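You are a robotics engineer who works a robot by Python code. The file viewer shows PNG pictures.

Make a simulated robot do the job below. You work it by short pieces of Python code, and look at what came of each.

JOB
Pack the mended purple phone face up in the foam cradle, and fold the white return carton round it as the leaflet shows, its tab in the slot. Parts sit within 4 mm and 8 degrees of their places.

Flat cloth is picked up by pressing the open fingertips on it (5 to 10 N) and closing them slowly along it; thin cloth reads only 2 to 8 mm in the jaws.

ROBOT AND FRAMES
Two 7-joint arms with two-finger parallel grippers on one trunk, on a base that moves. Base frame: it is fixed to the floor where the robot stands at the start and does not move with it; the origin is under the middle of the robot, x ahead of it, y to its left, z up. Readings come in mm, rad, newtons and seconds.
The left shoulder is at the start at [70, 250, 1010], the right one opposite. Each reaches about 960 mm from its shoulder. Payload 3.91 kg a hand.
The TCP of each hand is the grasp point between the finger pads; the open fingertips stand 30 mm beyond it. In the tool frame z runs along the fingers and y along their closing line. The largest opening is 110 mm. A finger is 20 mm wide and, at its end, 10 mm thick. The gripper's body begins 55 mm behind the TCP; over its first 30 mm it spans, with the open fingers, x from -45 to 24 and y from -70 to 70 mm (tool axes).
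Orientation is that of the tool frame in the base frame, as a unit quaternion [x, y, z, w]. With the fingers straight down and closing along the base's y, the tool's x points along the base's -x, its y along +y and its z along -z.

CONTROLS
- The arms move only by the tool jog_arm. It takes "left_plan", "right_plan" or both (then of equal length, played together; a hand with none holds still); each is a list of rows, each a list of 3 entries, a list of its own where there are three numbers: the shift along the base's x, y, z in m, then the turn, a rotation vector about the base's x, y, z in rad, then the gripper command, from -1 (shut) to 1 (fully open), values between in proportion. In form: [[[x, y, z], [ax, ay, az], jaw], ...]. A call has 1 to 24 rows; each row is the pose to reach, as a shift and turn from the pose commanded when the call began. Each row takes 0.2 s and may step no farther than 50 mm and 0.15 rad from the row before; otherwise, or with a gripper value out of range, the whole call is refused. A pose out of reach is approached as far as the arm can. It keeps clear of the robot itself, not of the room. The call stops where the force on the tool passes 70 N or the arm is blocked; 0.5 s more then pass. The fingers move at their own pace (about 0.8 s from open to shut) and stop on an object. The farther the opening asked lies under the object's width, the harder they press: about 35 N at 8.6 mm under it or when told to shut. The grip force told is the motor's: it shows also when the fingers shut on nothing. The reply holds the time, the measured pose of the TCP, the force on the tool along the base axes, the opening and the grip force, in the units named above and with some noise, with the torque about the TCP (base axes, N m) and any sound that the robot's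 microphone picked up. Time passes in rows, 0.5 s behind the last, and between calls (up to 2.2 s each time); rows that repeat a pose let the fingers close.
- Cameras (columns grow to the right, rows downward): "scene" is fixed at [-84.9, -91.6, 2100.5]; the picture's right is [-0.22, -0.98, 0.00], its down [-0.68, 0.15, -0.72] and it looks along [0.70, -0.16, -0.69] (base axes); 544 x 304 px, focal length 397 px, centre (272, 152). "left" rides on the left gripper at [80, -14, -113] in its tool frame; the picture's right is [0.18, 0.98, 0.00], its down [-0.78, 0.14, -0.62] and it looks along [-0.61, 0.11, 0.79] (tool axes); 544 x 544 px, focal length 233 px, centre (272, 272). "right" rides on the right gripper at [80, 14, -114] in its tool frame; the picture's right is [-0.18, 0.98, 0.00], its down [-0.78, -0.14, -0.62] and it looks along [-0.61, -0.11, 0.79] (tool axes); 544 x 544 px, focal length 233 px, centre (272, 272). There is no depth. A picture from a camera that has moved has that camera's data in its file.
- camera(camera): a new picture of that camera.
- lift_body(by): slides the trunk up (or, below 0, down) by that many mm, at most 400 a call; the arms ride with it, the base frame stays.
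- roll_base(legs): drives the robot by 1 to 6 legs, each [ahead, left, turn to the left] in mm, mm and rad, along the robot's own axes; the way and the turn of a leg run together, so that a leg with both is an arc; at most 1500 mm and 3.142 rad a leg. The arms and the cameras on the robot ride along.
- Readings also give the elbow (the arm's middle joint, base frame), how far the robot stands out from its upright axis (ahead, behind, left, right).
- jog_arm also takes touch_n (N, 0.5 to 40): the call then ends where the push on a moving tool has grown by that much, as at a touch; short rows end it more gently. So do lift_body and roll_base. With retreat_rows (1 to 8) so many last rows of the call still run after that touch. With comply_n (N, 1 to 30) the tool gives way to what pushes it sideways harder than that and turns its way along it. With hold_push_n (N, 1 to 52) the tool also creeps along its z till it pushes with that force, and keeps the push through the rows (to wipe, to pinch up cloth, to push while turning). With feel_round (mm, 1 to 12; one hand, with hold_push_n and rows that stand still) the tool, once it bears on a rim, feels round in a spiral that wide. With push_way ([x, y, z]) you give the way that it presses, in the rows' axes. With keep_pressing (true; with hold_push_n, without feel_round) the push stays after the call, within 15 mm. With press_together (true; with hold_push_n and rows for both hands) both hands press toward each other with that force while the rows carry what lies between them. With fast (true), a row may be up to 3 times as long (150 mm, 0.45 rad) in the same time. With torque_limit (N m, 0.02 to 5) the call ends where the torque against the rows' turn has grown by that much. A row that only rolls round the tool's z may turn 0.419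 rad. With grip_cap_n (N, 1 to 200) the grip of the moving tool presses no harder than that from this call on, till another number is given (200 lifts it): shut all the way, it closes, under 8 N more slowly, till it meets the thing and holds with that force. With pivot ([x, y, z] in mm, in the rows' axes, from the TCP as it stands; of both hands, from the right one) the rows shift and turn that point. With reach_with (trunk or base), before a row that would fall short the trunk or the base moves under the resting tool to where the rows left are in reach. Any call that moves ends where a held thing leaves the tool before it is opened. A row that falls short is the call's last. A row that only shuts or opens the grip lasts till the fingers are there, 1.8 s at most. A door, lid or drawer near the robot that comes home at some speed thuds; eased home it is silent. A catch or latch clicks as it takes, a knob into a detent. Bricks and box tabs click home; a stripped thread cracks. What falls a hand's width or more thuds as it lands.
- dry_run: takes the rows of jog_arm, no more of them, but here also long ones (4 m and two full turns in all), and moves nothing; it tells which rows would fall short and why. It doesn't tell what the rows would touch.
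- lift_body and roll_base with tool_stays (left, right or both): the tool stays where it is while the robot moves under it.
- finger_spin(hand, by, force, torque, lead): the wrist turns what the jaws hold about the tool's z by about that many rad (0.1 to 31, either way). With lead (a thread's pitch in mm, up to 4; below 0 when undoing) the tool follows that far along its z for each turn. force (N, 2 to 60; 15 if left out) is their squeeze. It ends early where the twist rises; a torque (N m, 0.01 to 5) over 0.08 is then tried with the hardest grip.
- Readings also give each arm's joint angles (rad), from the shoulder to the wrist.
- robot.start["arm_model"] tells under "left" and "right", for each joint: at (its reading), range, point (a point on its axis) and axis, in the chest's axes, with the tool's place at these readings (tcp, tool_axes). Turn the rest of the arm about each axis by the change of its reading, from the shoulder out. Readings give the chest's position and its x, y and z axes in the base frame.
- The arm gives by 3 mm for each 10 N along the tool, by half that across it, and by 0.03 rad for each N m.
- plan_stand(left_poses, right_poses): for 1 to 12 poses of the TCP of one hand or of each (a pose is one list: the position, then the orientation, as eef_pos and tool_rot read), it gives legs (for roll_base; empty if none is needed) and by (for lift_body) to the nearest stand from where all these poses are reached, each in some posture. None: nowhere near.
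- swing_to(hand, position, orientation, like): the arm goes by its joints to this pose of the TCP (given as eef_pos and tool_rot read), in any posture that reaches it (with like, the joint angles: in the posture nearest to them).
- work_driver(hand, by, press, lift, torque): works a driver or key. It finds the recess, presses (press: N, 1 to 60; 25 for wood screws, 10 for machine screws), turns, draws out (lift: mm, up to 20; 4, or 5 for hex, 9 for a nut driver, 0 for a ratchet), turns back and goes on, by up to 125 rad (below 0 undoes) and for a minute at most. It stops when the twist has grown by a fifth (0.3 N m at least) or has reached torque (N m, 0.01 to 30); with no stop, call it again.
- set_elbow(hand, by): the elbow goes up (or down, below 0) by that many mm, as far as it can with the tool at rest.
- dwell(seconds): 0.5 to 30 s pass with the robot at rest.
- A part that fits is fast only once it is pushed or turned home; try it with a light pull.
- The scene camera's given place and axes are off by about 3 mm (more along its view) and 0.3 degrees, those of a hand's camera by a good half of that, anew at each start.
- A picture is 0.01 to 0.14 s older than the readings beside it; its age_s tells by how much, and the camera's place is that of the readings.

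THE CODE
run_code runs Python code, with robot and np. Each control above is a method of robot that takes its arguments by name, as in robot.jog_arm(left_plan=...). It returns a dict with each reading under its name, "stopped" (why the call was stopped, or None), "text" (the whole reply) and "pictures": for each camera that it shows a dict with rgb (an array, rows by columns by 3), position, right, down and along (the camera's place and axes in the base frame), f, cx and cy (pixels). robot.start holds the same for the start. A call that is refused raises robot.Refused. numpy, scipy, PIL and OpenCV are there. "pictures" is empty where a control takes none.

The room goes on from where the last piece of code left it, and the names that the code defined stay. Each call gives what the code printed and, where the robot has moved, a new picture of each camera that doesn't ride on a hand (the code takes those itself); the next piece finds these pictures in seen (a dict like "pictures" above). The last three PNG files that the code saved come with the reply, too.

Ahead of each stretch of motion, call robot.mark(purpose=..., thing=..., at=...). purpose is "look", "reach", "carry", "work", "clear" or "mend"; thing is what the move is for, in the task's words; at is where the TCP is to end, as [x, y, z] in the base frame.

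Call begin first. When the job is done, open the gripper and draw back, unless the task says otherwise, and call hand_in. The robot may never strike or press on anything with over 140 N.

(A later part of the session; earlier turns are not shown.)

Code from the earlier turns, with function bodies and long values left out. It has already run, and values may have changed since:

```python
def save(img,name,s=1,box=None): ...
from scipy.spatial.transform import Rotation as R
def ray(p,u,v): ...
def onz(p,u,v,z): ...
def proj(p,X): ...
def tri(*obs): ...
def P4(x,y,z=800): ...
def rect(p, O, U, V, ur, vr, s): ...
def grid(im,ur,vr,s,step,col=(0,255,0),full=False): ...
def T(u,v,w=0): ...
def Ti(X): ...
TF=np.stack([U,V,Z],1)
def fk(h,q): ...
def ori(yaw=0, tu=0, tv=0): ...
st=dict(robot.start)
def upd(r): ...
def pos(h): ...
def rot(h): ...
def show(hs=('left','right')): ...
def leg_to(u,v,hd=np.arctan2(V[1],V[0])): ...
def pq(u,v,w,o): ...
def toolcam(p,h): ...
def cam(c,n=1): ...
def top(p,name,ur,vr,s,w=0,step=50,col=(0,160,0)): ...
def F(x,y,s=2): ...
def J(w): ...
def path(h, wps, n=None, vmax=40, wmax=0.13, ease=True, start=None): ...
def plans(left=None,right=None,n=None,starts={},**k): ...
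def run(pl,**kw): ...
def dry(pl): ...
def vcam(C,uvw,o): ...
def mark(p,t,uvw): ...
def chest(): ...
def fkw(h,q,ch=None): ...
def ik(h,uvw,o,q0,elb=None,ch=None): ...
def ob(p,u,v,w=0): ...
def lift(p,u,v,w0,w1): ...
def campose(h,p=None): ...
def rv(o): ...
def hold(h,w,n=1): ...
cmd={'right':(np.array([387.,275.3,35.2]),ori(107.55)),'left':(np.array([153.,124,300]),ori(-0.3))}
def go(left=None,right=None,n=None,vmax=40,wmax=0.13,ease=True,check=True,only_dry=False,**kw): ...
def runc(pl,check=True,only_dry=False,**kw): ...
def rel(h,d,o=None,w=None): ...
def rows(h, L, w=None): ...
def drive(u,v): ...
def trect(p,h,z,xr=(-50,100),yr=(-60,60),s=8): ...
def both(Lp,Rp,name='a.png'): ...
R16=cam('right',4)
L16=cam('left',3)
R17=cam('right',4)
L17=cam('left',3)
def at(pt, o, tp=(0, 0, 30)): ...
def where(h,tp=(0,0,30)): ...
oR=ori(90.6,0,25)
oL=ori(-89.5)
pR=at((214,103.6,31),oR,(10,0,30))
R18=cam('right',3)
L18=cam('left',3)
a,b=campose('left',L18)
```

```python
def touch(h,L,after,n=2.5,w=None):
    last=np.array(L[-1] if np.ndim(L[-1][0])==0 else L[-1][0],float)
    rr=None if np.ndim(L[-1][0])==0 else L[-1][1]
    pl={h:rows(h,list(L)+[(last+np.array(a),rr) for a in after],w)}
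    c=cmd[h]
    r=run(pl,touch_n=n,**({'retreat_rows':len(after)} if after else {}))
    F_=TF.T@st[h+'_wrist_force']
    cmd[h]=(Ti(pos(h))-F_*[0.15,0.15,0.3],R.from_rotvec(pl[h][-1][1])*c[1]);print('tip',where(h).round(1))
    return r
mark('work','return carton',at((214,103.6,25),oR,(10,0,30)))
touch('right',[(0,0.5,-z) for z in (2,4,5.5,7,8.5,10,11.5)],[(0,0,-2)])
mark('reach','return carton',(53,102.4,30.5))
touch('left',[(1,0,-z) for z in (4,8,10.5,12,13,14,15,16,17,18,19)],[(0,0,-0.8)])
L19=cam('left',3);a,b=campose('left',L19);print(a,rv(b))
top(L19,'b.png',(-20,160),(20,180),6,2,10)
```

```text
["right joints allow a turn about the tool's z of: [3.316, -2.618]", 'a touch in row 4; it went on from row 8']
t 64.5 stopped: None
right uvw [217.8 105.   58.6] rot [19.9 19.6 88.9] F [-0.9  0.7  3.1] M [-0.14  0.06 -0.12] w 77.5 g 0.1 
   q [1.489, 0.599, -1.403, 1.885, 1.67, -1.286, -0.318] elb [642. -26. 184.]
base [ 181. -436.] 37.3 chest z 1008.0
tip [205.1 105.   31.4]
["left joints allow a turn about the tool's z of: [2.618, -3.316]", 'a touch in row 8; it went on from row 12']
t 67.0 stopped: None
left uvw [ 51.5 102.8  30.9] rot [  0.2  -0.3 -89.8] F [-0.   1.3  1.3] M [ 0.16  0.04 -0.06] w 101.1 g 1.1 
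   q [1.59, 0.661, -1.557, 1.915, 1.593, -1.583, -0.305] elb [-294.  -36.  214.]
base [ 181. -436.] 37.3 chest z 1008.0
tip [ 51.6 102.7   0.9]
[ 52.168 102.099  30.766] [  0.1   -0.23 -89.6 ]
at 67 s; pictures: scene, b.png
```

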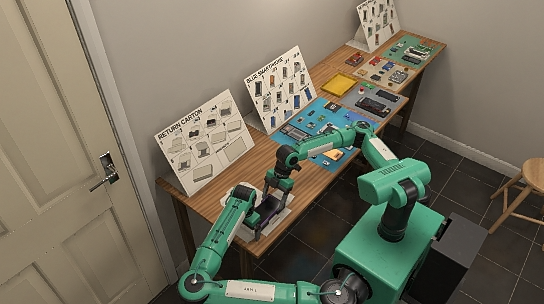

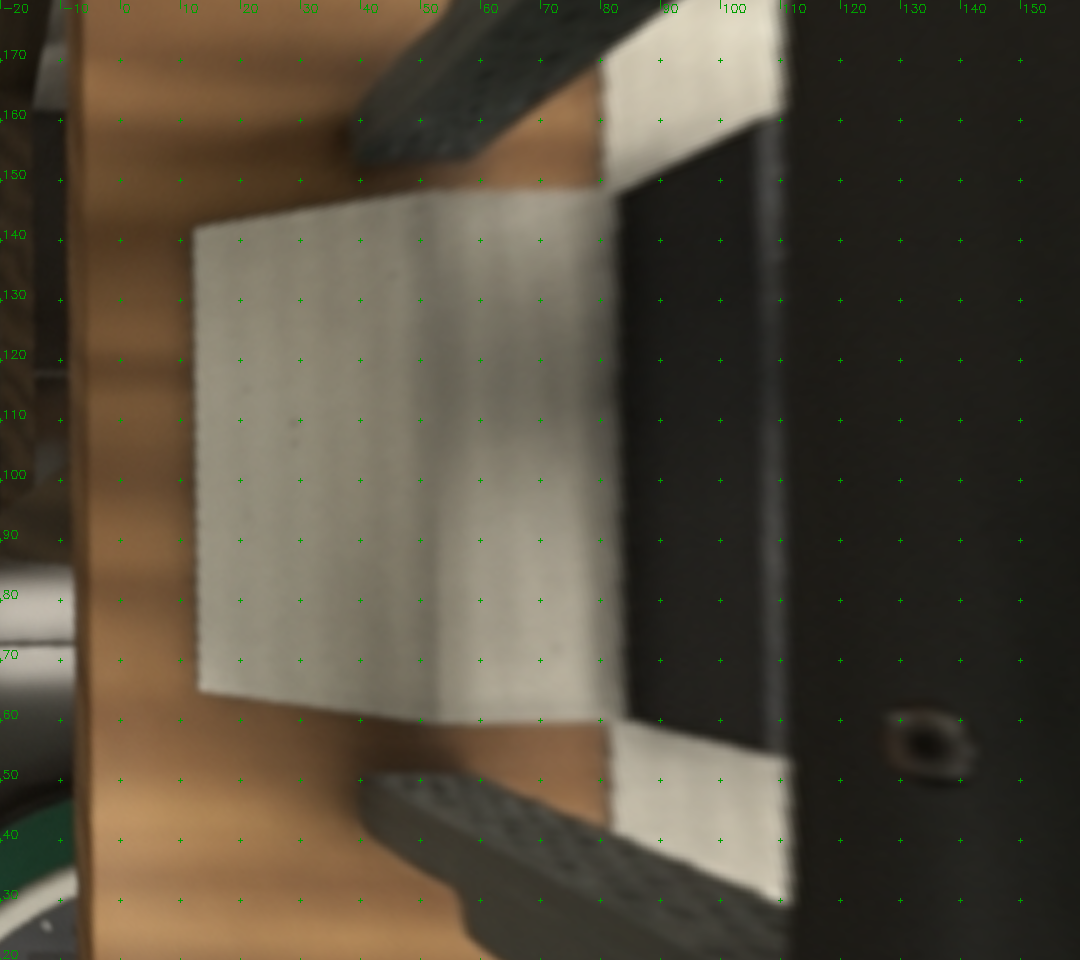

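```python
runc({'left':rows('left',[((0.5,1.8,-0.4),(0.3,0,0),95),((0.5,1.8,-0.4),(0.3,0,0),75)]),'right':rows('right',[(0,0,-1.2)]*2)},grip_cap_n=5)
L20=cam('left',3);R20=cam('right',3);a,b=campose('left',L20);print(a,rv(b))
top(L20,'b.png',(-20,160),(20,180),6,2,10)
save(R20['rgb'][::-1,::-1],'a.png',8,(180,230,340,310))
```

```text
["left joints allow a turn about the tool's z of: [2.618, -3.316]", "right joints allow a turn about the tool's z of: [3.316, -2.618]"]
t 68.3 stopped: None
left uvw [ 52.5 103.5  30.7] rot [  0.1  -0.2 -89.7] F [-0.2  2.   4.3] M [-0.03  0.06  0.01] w 87.7 g 4.7 
   q [1.59, 0.658, -1.559, 1.908, 1.59, -1.587, -0.307] elb [-295.  -32.  213.]
right uvw [219.4 104.2  59.2] rot [19.8 19.9 88.8] F [ 0.3 -2.   3.8] M [-0.08 -0.    0.02] w 77.5 g 0.6 
   q [1.485, 0.599, -1.4, 1.881, 1.674, -1.286, -0.323] elb [642. -31. 182.]
base [ 181. -436.] 37.3 chest z 1008.0
left meas-cmd [ 0.5 -0.9  0.6]
right meas-cmd [ 1.4 -0.7  2.7]
[ 52.233 104.265  32.144] [ -0.05   0.13 -89.67]
at 68 s; pictures: scene, b.png, a.png
```

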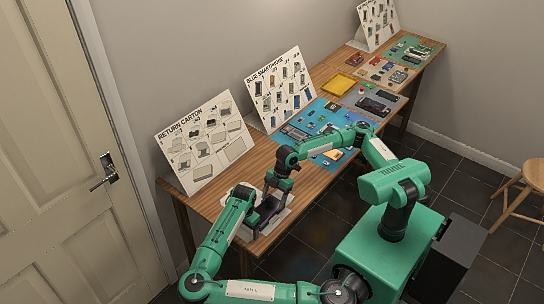

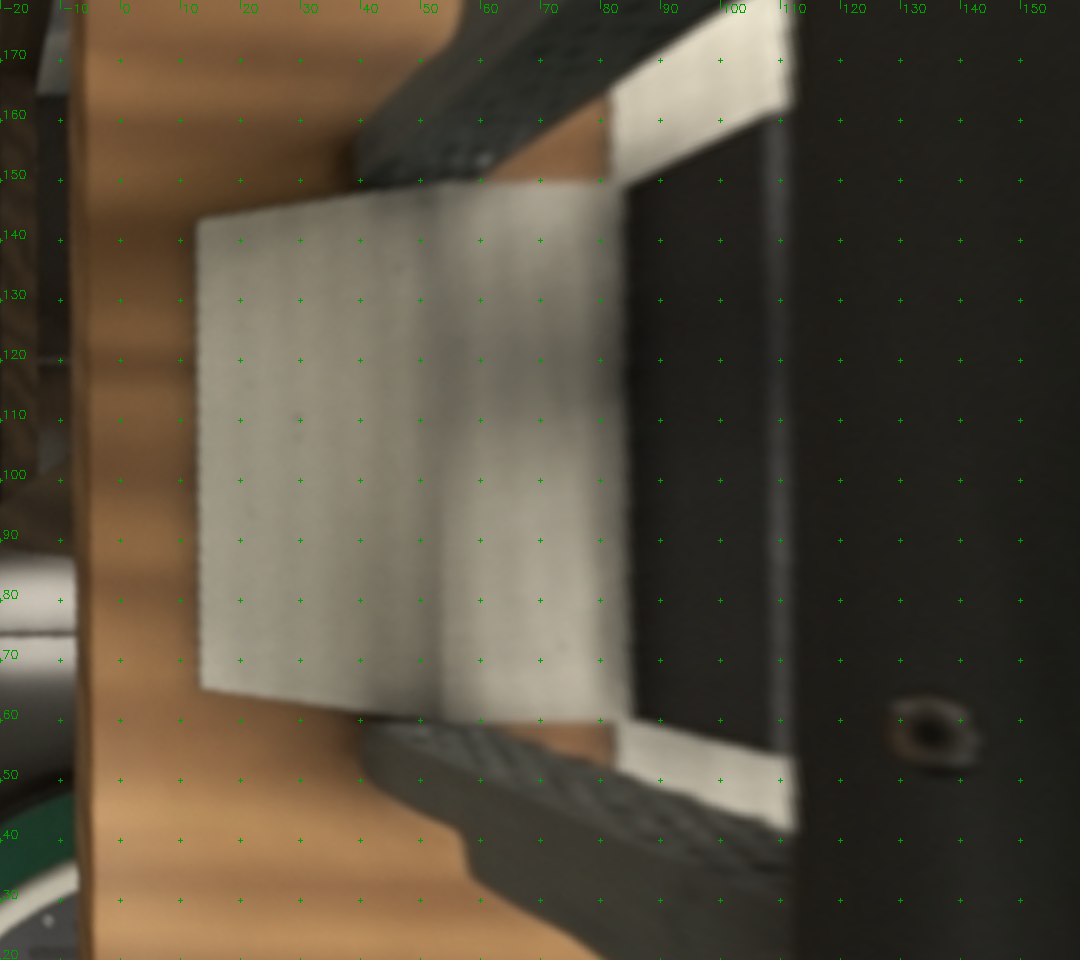

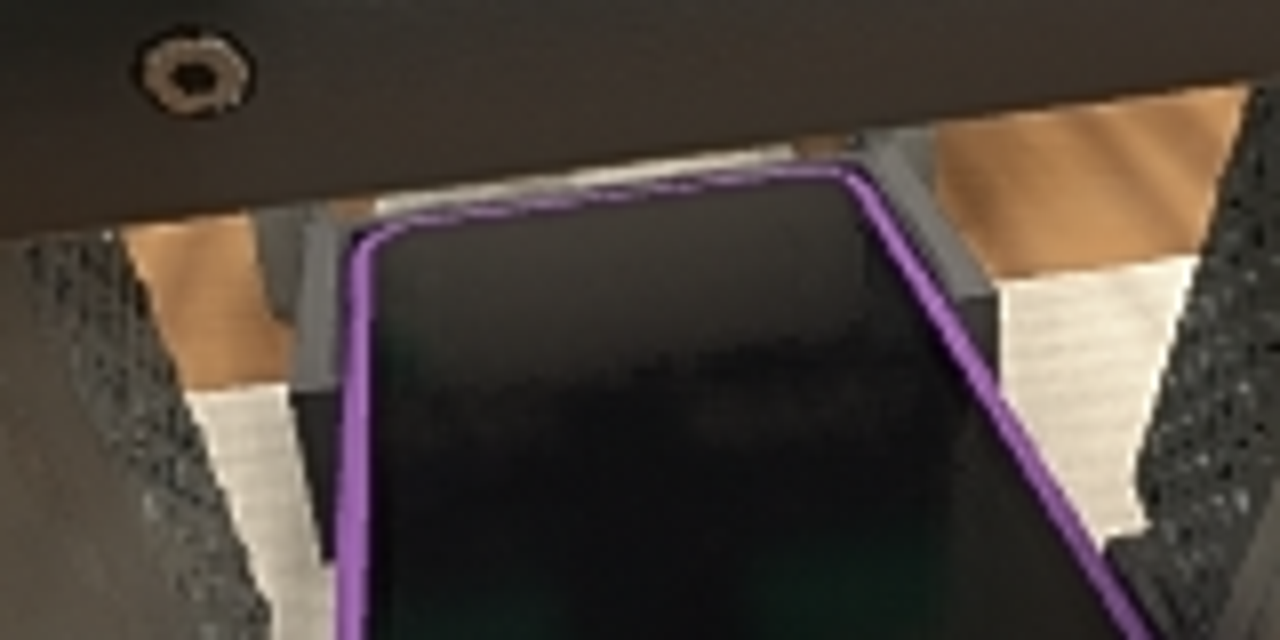

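```python
r_=26
def arc(r_,a0,a1,n,sgn=1,dz=0): return [(sgn*r_*(np.cos(np.radians(a0))-np.cos(t)),0,r_*(np.sin(t)-np.sin(np.radians(a0)))+dz) for t in np.radians(np.linspace(a0,a1,n+1)[1:])]
mark('work','return carton',(78,104,57))
runc({'left':rows('left',arc(26,0,48,8,1,0.8))})
show(('right',))
L21=cam('left',3);R21=cam('right',3);a,b=campose('left',L21);print(a,rv(b))
both(L21,R21);top(L21,'b.png',(-20,160),(20,180),6,2,10)
S21=cam('scene',4);save(S21['rgb'],'c.png',9,(200,160,320,260))
```

```text
["left joints allow a turn about the tool's z of: [2.618, -3.316]", 'stopped in row 6 (left hand): the held thing left the tool; the commanded pose is now the measured one']
t 70.2 stopped: stopped in row 6 (left hand): the held thing left the tool; the commanded pose is now the measured one
left uvw [ 55.9 102.5  44.9] rot [  0.   -0.3 -89.8] F [-0.4 -0.5  1. ] M [-0.01  0.01  0.  ] w 74.7 g 0.0 
   q [1.607, 0.644, -1.539, 1.901, 1.616, -1.609, -0.3] elb [-290.  -31.  221.]
base [ 181. -436.] 37.3 chest z 1007.9
left meas-cmd [0. 0. 0.]
t 70.2 stopped: stopped in row 6 (left hand): the held thing left the tool; the commanded pose is now the measured one
right uvw [217.8 103.6  59.1] rot [19.8 19.8 88.8] F [-0.1  0.3  0. ] M [-0.01 -0.01 -0.03] w 77.7 g 0.1 
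   q [1.487, 0.6, -1.4, 1.883, 1.674, -1.288, -0.319] elb [643. -28. 183.]
base [ 181. -436.] 37.3 chest z 1007.9
[ 57.784 103.393  46.004] [ -0.07  -0.11 -89.67]
at 70 s; pictures: scene, a.png, b.png, c.png
```

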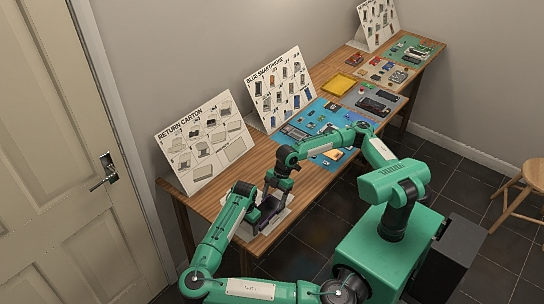

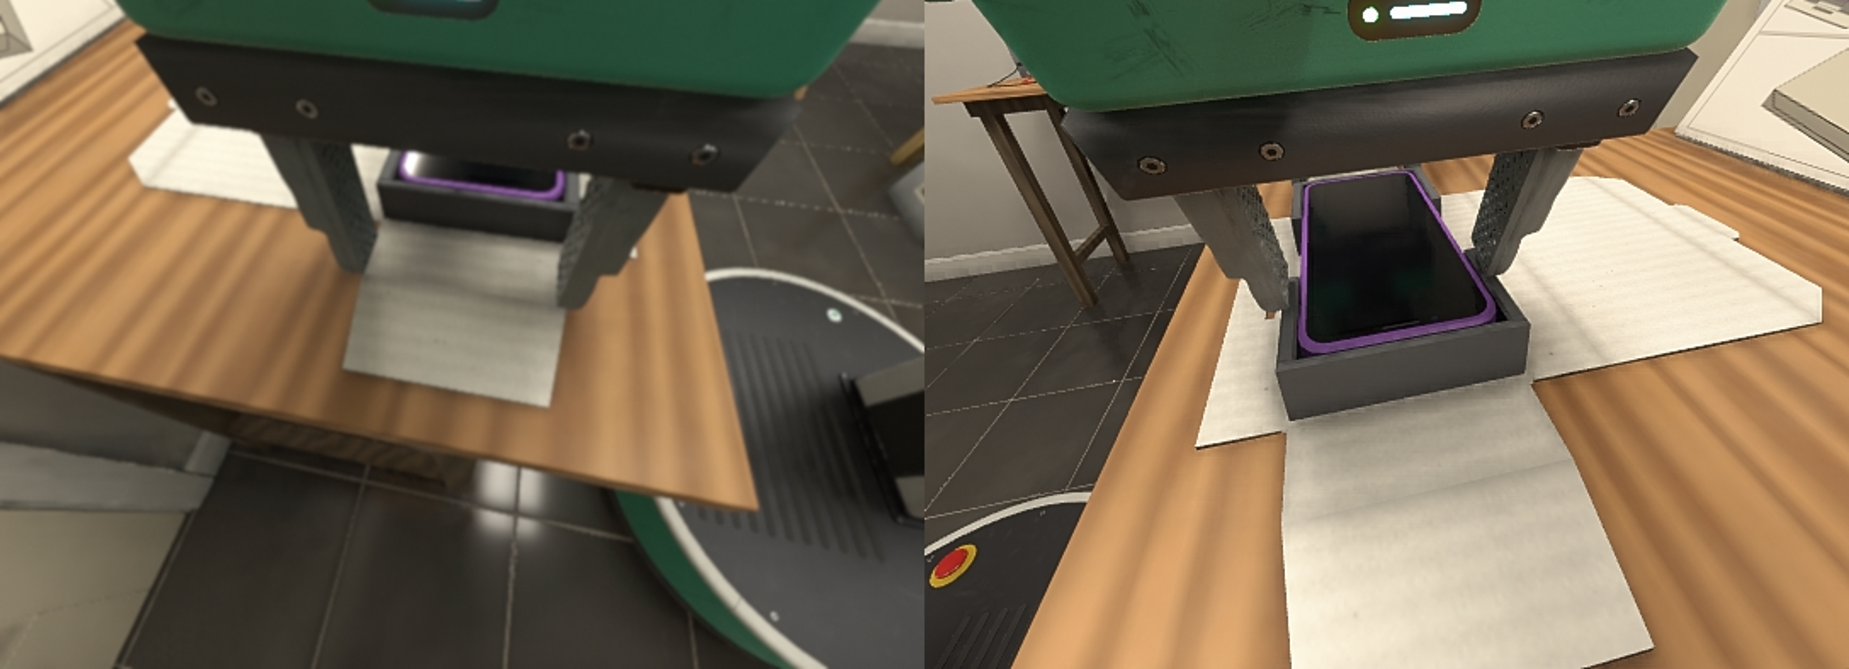

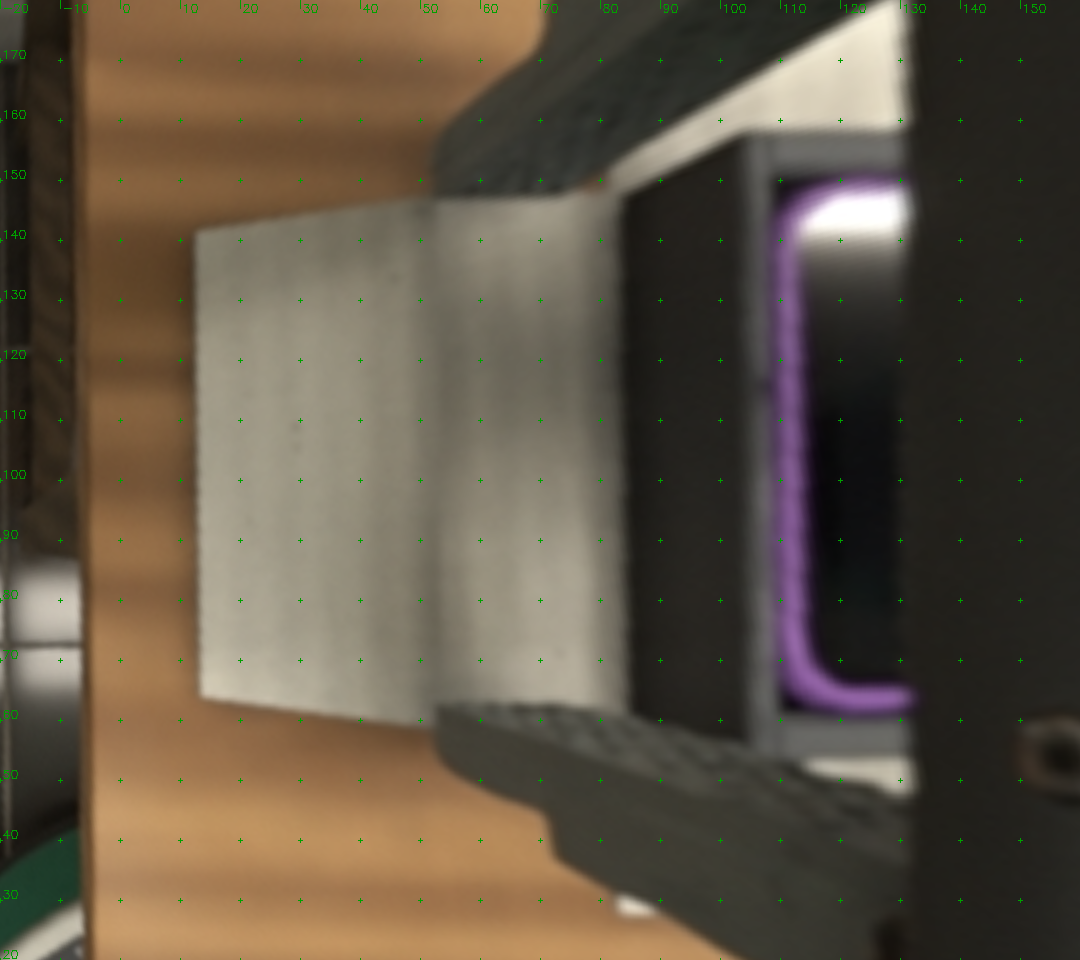

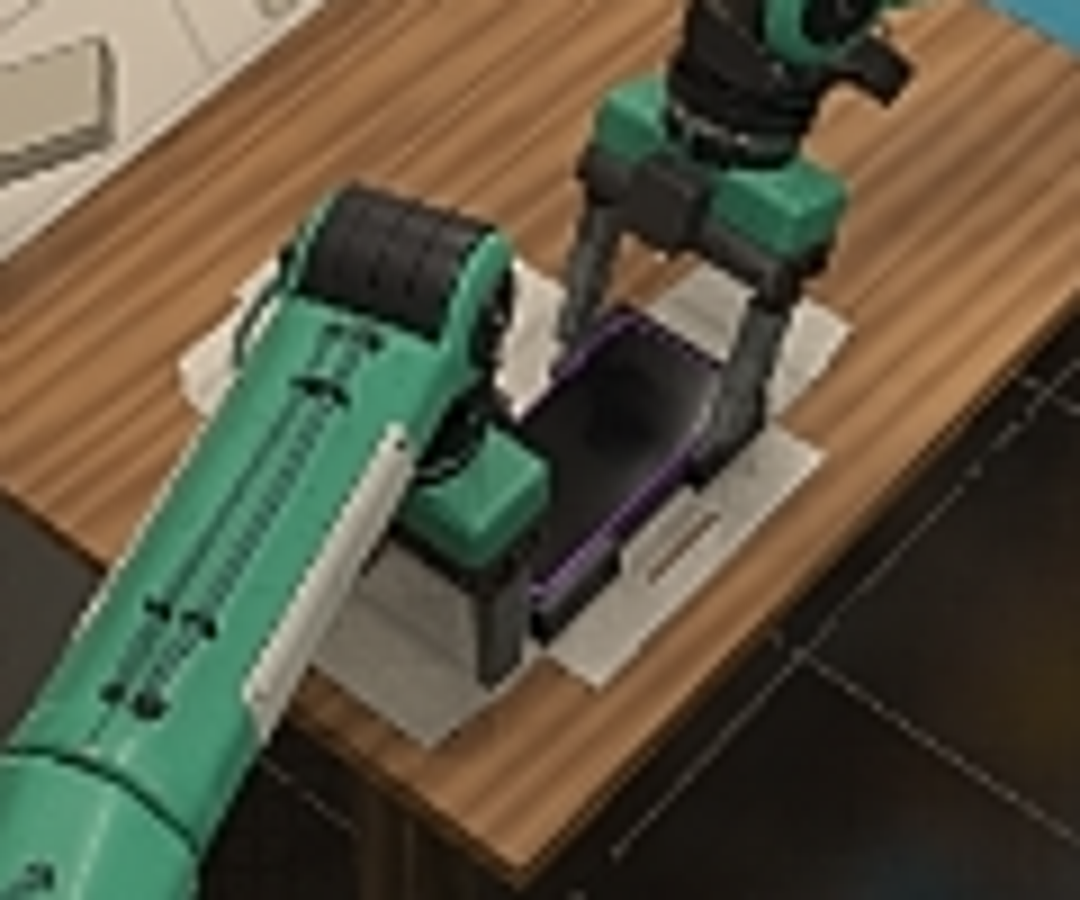

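```python
mark('mend','return carton',(21,103.2,30))
cmd['left']=(np.array([56.6,103,45.3]),ori(-89.6));cmd['right']=(np.array([218,104,59.]),oR)
go(left=[((21,103.4,35),None,92)],right=[rel('right',(0,0,-2))],n=4)
touch('left',[(0,0,-z) for z in (1.5,3,4,5,6,7,8)],[(0,0,-1.8)])
runc({'left':rows('left',[((0,0,0),None,70)])},grip_cap_n=7)
L22=cam('left',3);top(L22,'b.png',(-20,160),(20,180),6,2,10);show()
```

```text
["left joints allow a turn about the tool's z of: [2.618, -3.316]", "right joints allow a turn about the tool's z of: [3.316, -2.618]"]
t 71.6 stopped: None
left uvw [ 18.9 104.8  34. ] rot [ -0.1  -0.4 -89.8] F [-0.4 -0.1 -0.3] M [ 0.    0.   -0.01] w 92.5 g 0.1 
   q [1.585, 0.733, -1.541, 1.929, 1.597, -1.6, -0.361] elb [-319.  -53.  214.]
right uvw [217.3 103.8  58.8] rot [19.8 19.8 88.8] F [ 1.2 -1.3  4. ] M [-0.07 -0.06 -0.01] w 77.9 g 0.4 
   q [1.485, 0.599, -1.4, 1.881, 1.672, -1.29, -0.321] elb [643. -28. 185.]
base [ 181. -436.] 37.3 chest z 1008.0
left meas-cmd [-2.1  1.4 -1. ]
right meas-cmd [-0.7 -0.2  1.8]
["left joints allow a turn about the tool's z of: [2.618, -3.316]", 'a touch in row 5; it went on from row 8']
t 73.5 stopped: None
left uvw [ 20.6 103.8  29.9] rot [  0.   -0.3 -89.5] F [-1.9 -1.5  4.4] M [0.19 0.05 0.08] w 92.3 g 0.0 
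   q [1.58, 0.731, -1.543, 1.927, 1.588, -1.595, -0.361] elb [-317.  -52.  216.]
base [ 181. -436.] 37.3 chest z 1008.0
tip [ 20.7 103.7  -0.1]
["left joints allow a turn about the tool's z of: [2.618, -3.316]"]
t 74.7 stopped: None
left uvw [ 21.  103.6  29.7] rot [  0.2   0.1 -89.5] F [-0.7  0.6  3.7] M [-0.01  0.06  0.03] w 79.7 g 7.8 
   q [1.58, 0.73, -1.545, 1.93, 1.585, -1.597, -0.356] elb [-317.  -52.  216.]
base [ 181. -436.] 37.3 chest z 1008.0
left meas-cmd [ 0.  -0.5  1.1]
t 74.7 stopped: None
left uvw [ 21.  103.6  29.7] rot [  0.2   0.1 -89.5] F [-0.7  0.6  3.7] M [-0.01  0.06  0.03] w 79.7 g 7.8 
   q [1.58, 0.73, -1.545, 1.93, 1.585, -1.597, -0.356] elb [-317.  -52.  216.]
right uvw [218.  103.8  59.1] rot [19.8 19.8 88.8] F [-0.1  1.3  0.1] M [-0.04 -0.01  0.01] w 77.9 g 0.1 
   q [1.485, 0.6, -1.4, 1.883, 1.672, -1.288, -0.321] elb [645. -30. 182.]
base [ 181. -436.] 37.3 chest z 1008.0
at 75 s; pictures: scene, b.png
```

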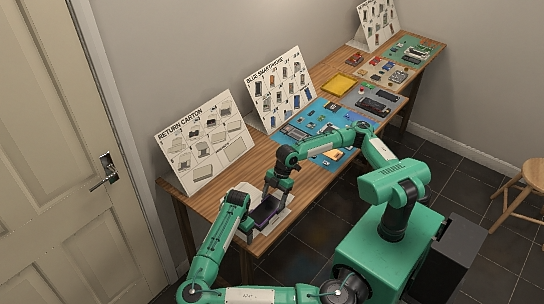

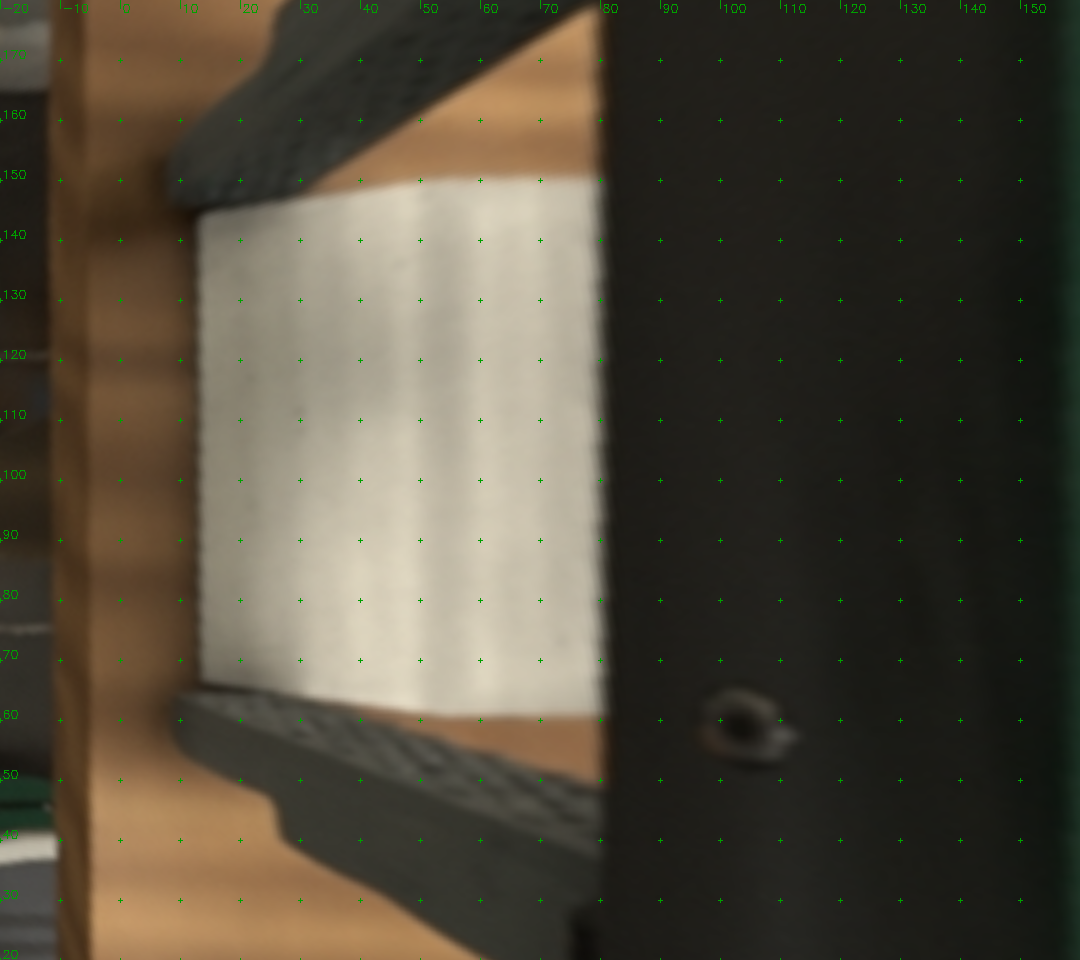

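```python
mark('work','return carton',(78,104,84))
runc({'left':rows('left',arc(54,0,10,3,1,0.8))})
L23=cam('left',3);top(L23,'b.png',(-20,160),(20,180),6,2,10);show()
```

```text
["left joints allow a turn about the tool's z of: [2.618, -3.316]"]
t 75.7 stopped: None
left uvw [ 22.1 104.3  37.7] rot [  0.    0.  -89.5] F [-1.4 -0.2 -0.4] M [ 0.    0.02 -0.04] w 79.5 g 8.7 
   q [1.59, 0.726, -1.536, 1.929, 1.597, -1.611, -0.353] elb [-319.  -50.  215.]
base [ 181. -436.] 37.3 chest z 1008.0
left meas-cmd [ 0.3  0.3 -1.1]
t 75.7 stopped: None
left uvw [ 22.1 104.3  37.7] rot [  0.    0.  -89.5] F [-1.4 -0.2 -0.4] M [ 0.    0.02 -0.04] w 79.5 g 8.7 
   q [1.59, 0.726, -1.536, 1.929, 1.597, -1.611, -0.353] elb [-319.  -50.  215.]
right uvw [217.7 103.9  59.1] rot [19.9 19.7 88.8] F [-0.3  0.2 -0.4] M [ 0.   -0.01  0.03] w 77.9 g 0.1 
   q [1.487, 0.6, -1.4, 1.883, 1.672, -1.288, -0.321] elb [642. -27. 182.]
base [ 181. -436.] 37.3 chest z 1008.0
at 76 s; pictures: scene, b.png
```

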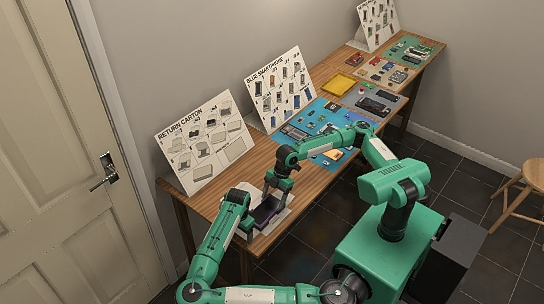

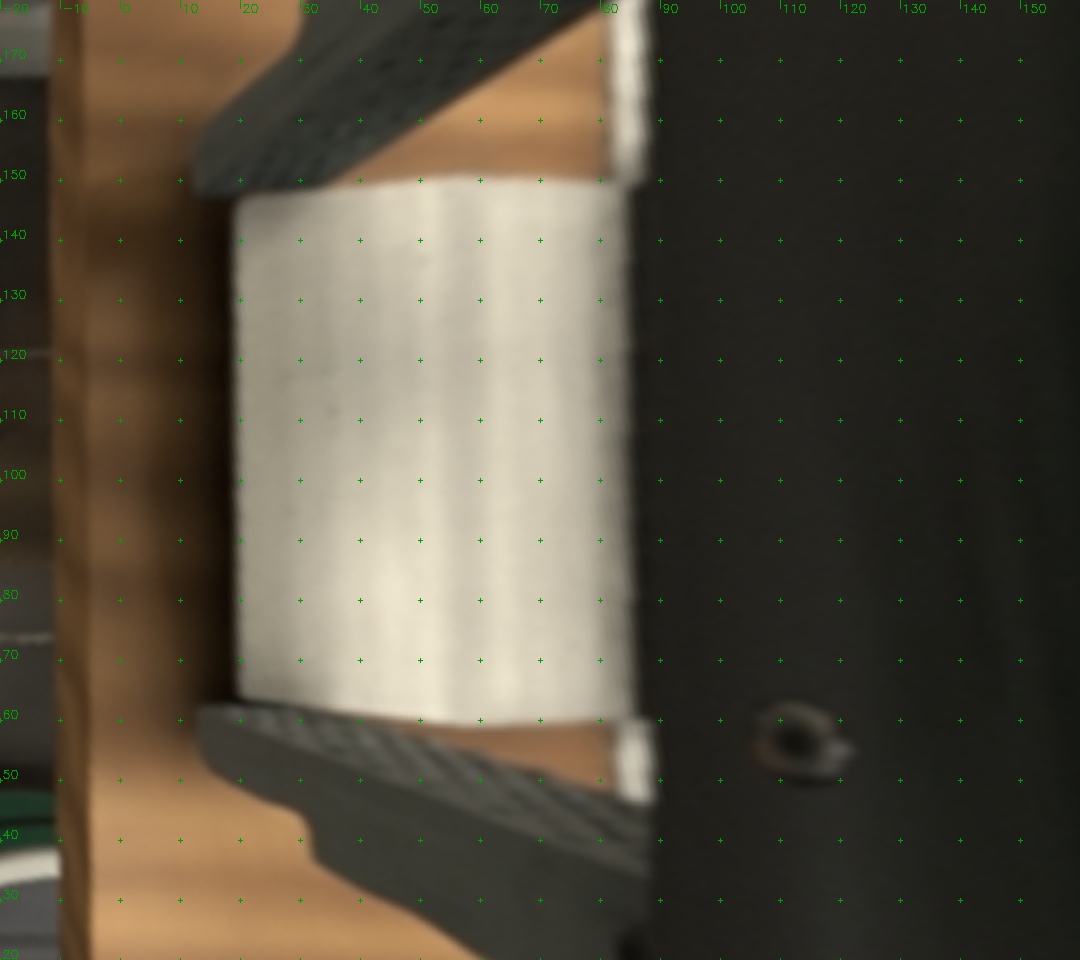

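```python
runc({'left':rows('left',arc(55,10,60,7,1,0)+[arc(55,10,60,7,1,0)[-1]]*0)})
def look(n=3,box=(200,160,320,260)):
    global Lp,Rp,Sp
    Lp=cam('left',n);Rp=cam('right',n);Sp=cam('scene',4)
    both(Lp,Rp);save(Sp['rgb'],'c.png',9,box)
look();top(Lp,'b.png',(-20,200),(0,200),5,2,10);show(('right',))
```

```text
["left joints allow a turn about the tool's z of: [2.618, -3.316]", 'stopped in row 7 (left hand): the held thing left the tool; the commanded pose is now the measured one']
t 77.3 stopped: stopped in row 7 (left hand): the held thing left the tool; the commanded pose is now the measured one
left uvw [ 47.6 104.9  77.4] rot [  0.2  -0.1 -89.7] F [0.  0.4 0.6] M [-0.02  0.   -0.03] w 71.4 g 0.0 
   q [1.637, 0.661, -1.492, 1.899, 1.656, -1.662, -0.312] elb [-297.  -35.  234.]
base [ 181. -436.] 37.3 chest z 1008.0
left meas-cmd [0. 0. 0.]
t 77.3 stopped: stopped in row 7 (left hand): the held thing left the tool; the commanded pose is now the measured one
right uvw [218.  103.9  59.1] rot [19.8 19.8 88.8] F [0.5 0.5 0.3] M [-0.03  0.01  0.01] w 77.9 g 0.1 
   q [1.485, 0.6, -1.4, 1.883, 1.672, -1.288, -0.321] elb [642. -27. 182.]
base [ 181. -436.] 37.3 chest z 1008.0
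at 77 s; pictures: scene, a.png, c.png, b.png
```

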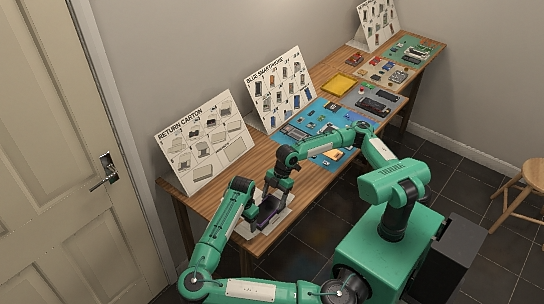

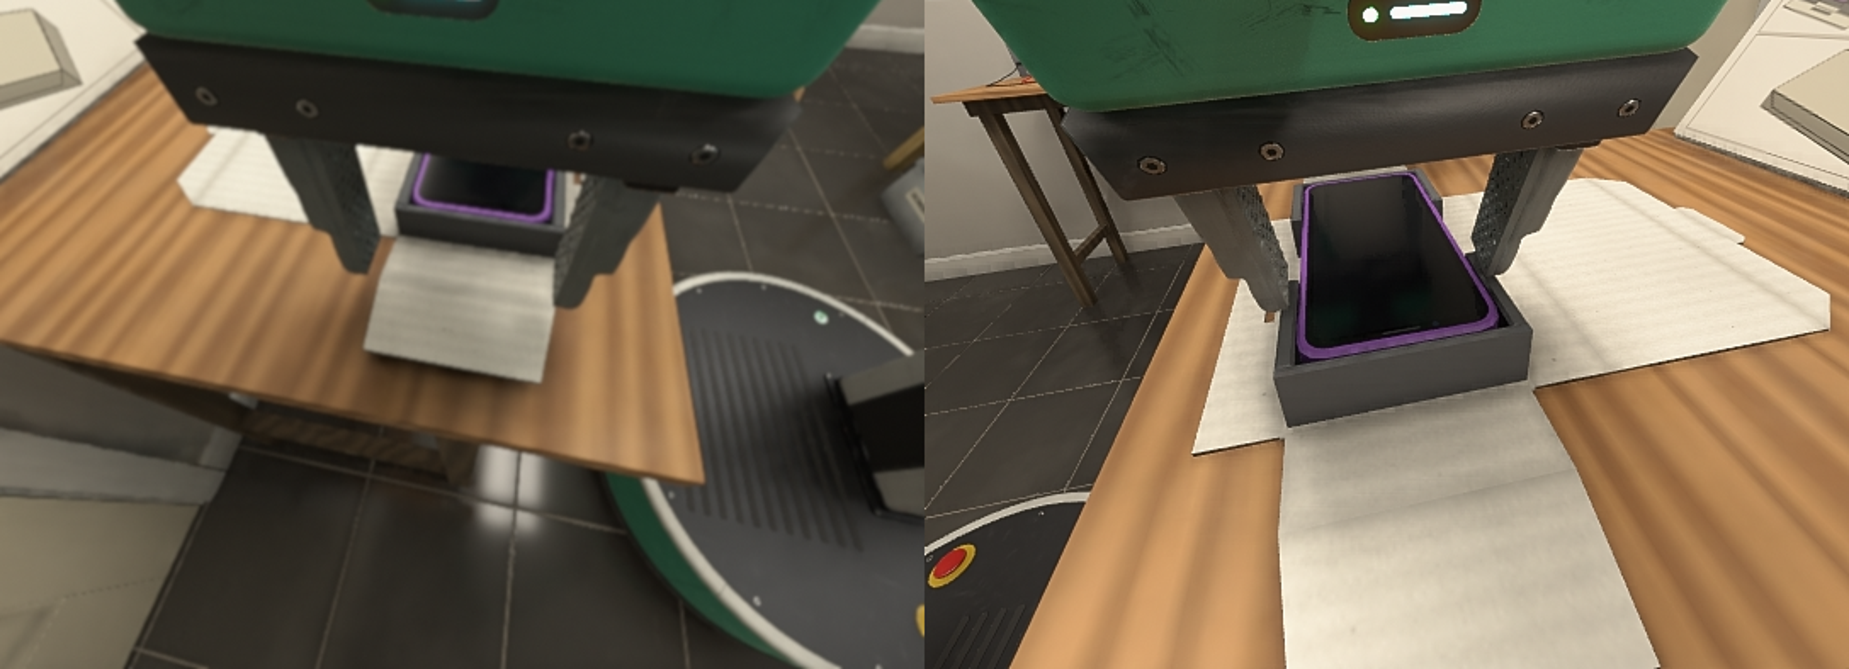

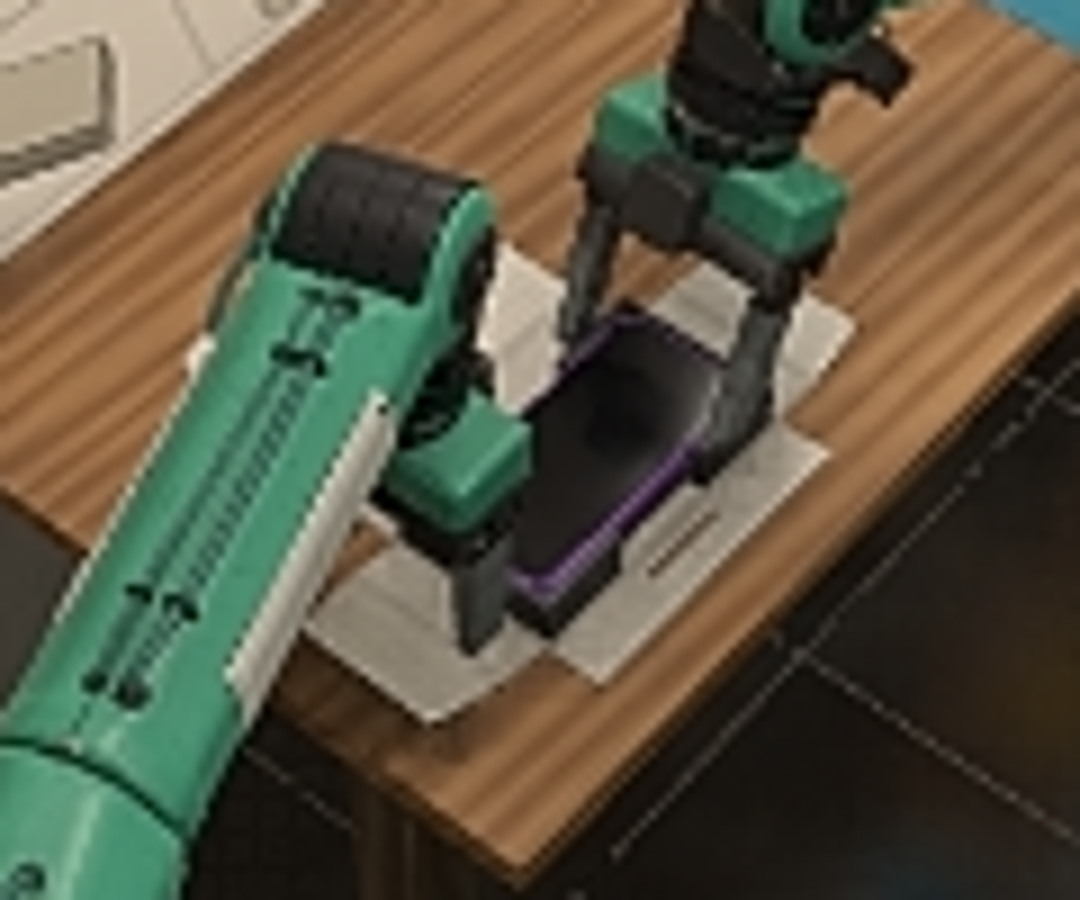

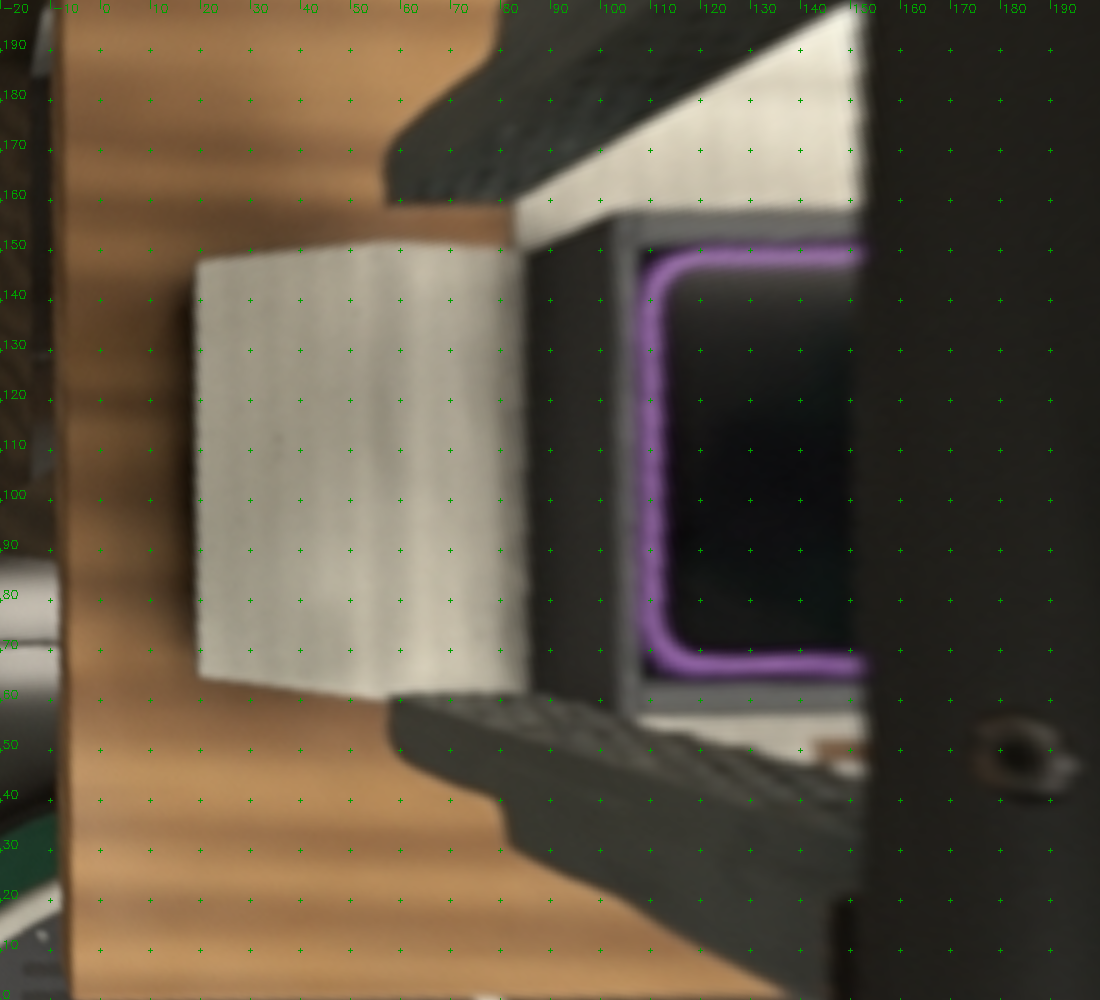

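```python
print(Ti(Lp['position']))
for u,v in[(19.2,147.8),(19.6,64.8)]: print(lift(Lp,u,v,2,13))
mark('work','return carton',Ti(pos('right')))
runc({'right':rows('right',[(0,0,0)]*3)},hold_push_n=10,keep_pressing=True,push_way=[0,0,-1])
oL2=ori(-89.5,0,-20);LEAD=(-7,0,30)
mark('mend','return carton',at((13,105,8.5),oL2,LEAD))
cmd['left']=(np.array([48,104.5,77.4]),ori(-89.6))
go(left=[(at((14,105,36),ori(-89.5,0,-15),LEAD),ori(-89.5,0,-15),40),(at((9,105,9.5),oL2,LEAD),oL2,30)],vmax=14,wmax=0.08,grip_cap_n=20)
look();top(Lp,'b.png',(-40,180),(0,200),5,13,10);show();print(where('left',LEAD))
```

```text
[-33.617  90.354 189.5  ]
[ 16.095 144.435  13.   ]
[16.47 66.31 13.  ]
["right joints allow a turn about the tool's z of: [3.316, -2.618]"]
t 78.1 stopped: None
right uvw [218.1 103.9  58.6] rot [20.  20.1 88.9] F [-0.9 -0.6 11. ] M [-0.12  0.06  0.02] w 77.9 g 0.2 
   q [1.482, 0.602, -1.398, 1.881, 1.672, -1.285, -0.325] elb [644. -31. 183.]
base [ 181. -436.] 37.3 chest z 1007.8
right meas-cmd [0. 0. 0.]
["left joints allow a turn about the tool's z of: [2.443, -3.491]"]
t 80.1 stopped: None
left uvw [ -8.2 104.7  33.9] rot [ 15.6 -16.2 -88.2] F [-0.1 -0.4 -0.2] M [-0.02  0.    0.  ] w 30.0 g 0.1 
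   q [1.438, 0.934, -1.388, 1.95, 1.714, -1.37, -0.555] elb [-377. -110.  176.]
base [ 181. -436.] 37.3 chest z 1007.7
left meas-cmd [-0.4 -0.3 -1.4]
t 80.1 stopped: None
left uvw [ -8.2 104.7  33.9] rot [ 15.6 -16.2 -88.2] F [-0.1 -0.4 -0.2] M [-0.02  0.    0.  ] w 30.0 g 0.1 
   q [1.438, 0.934, -1.388, 1.95, 1.714, -1.37, -0.555] elb [-377. -110.  176.]
right uvw [218.  103.9  58.6] rot [20.  20.  88.7] F [-0.4 -1.1 11.1] M [-0.1   0.05 -0.03] w 77.9 g 0.3 
   q [1.482, 0.602, -1.398, 1.881, 1.672, -1.286, -0.326] elb [644. -31. 183.]
base [ 181. -436.] 37.3 chest z 1007.7
[  8.78  104.661   8.19 ]
at 80 s; pictures: scene, a.png, c.png, b.png
```

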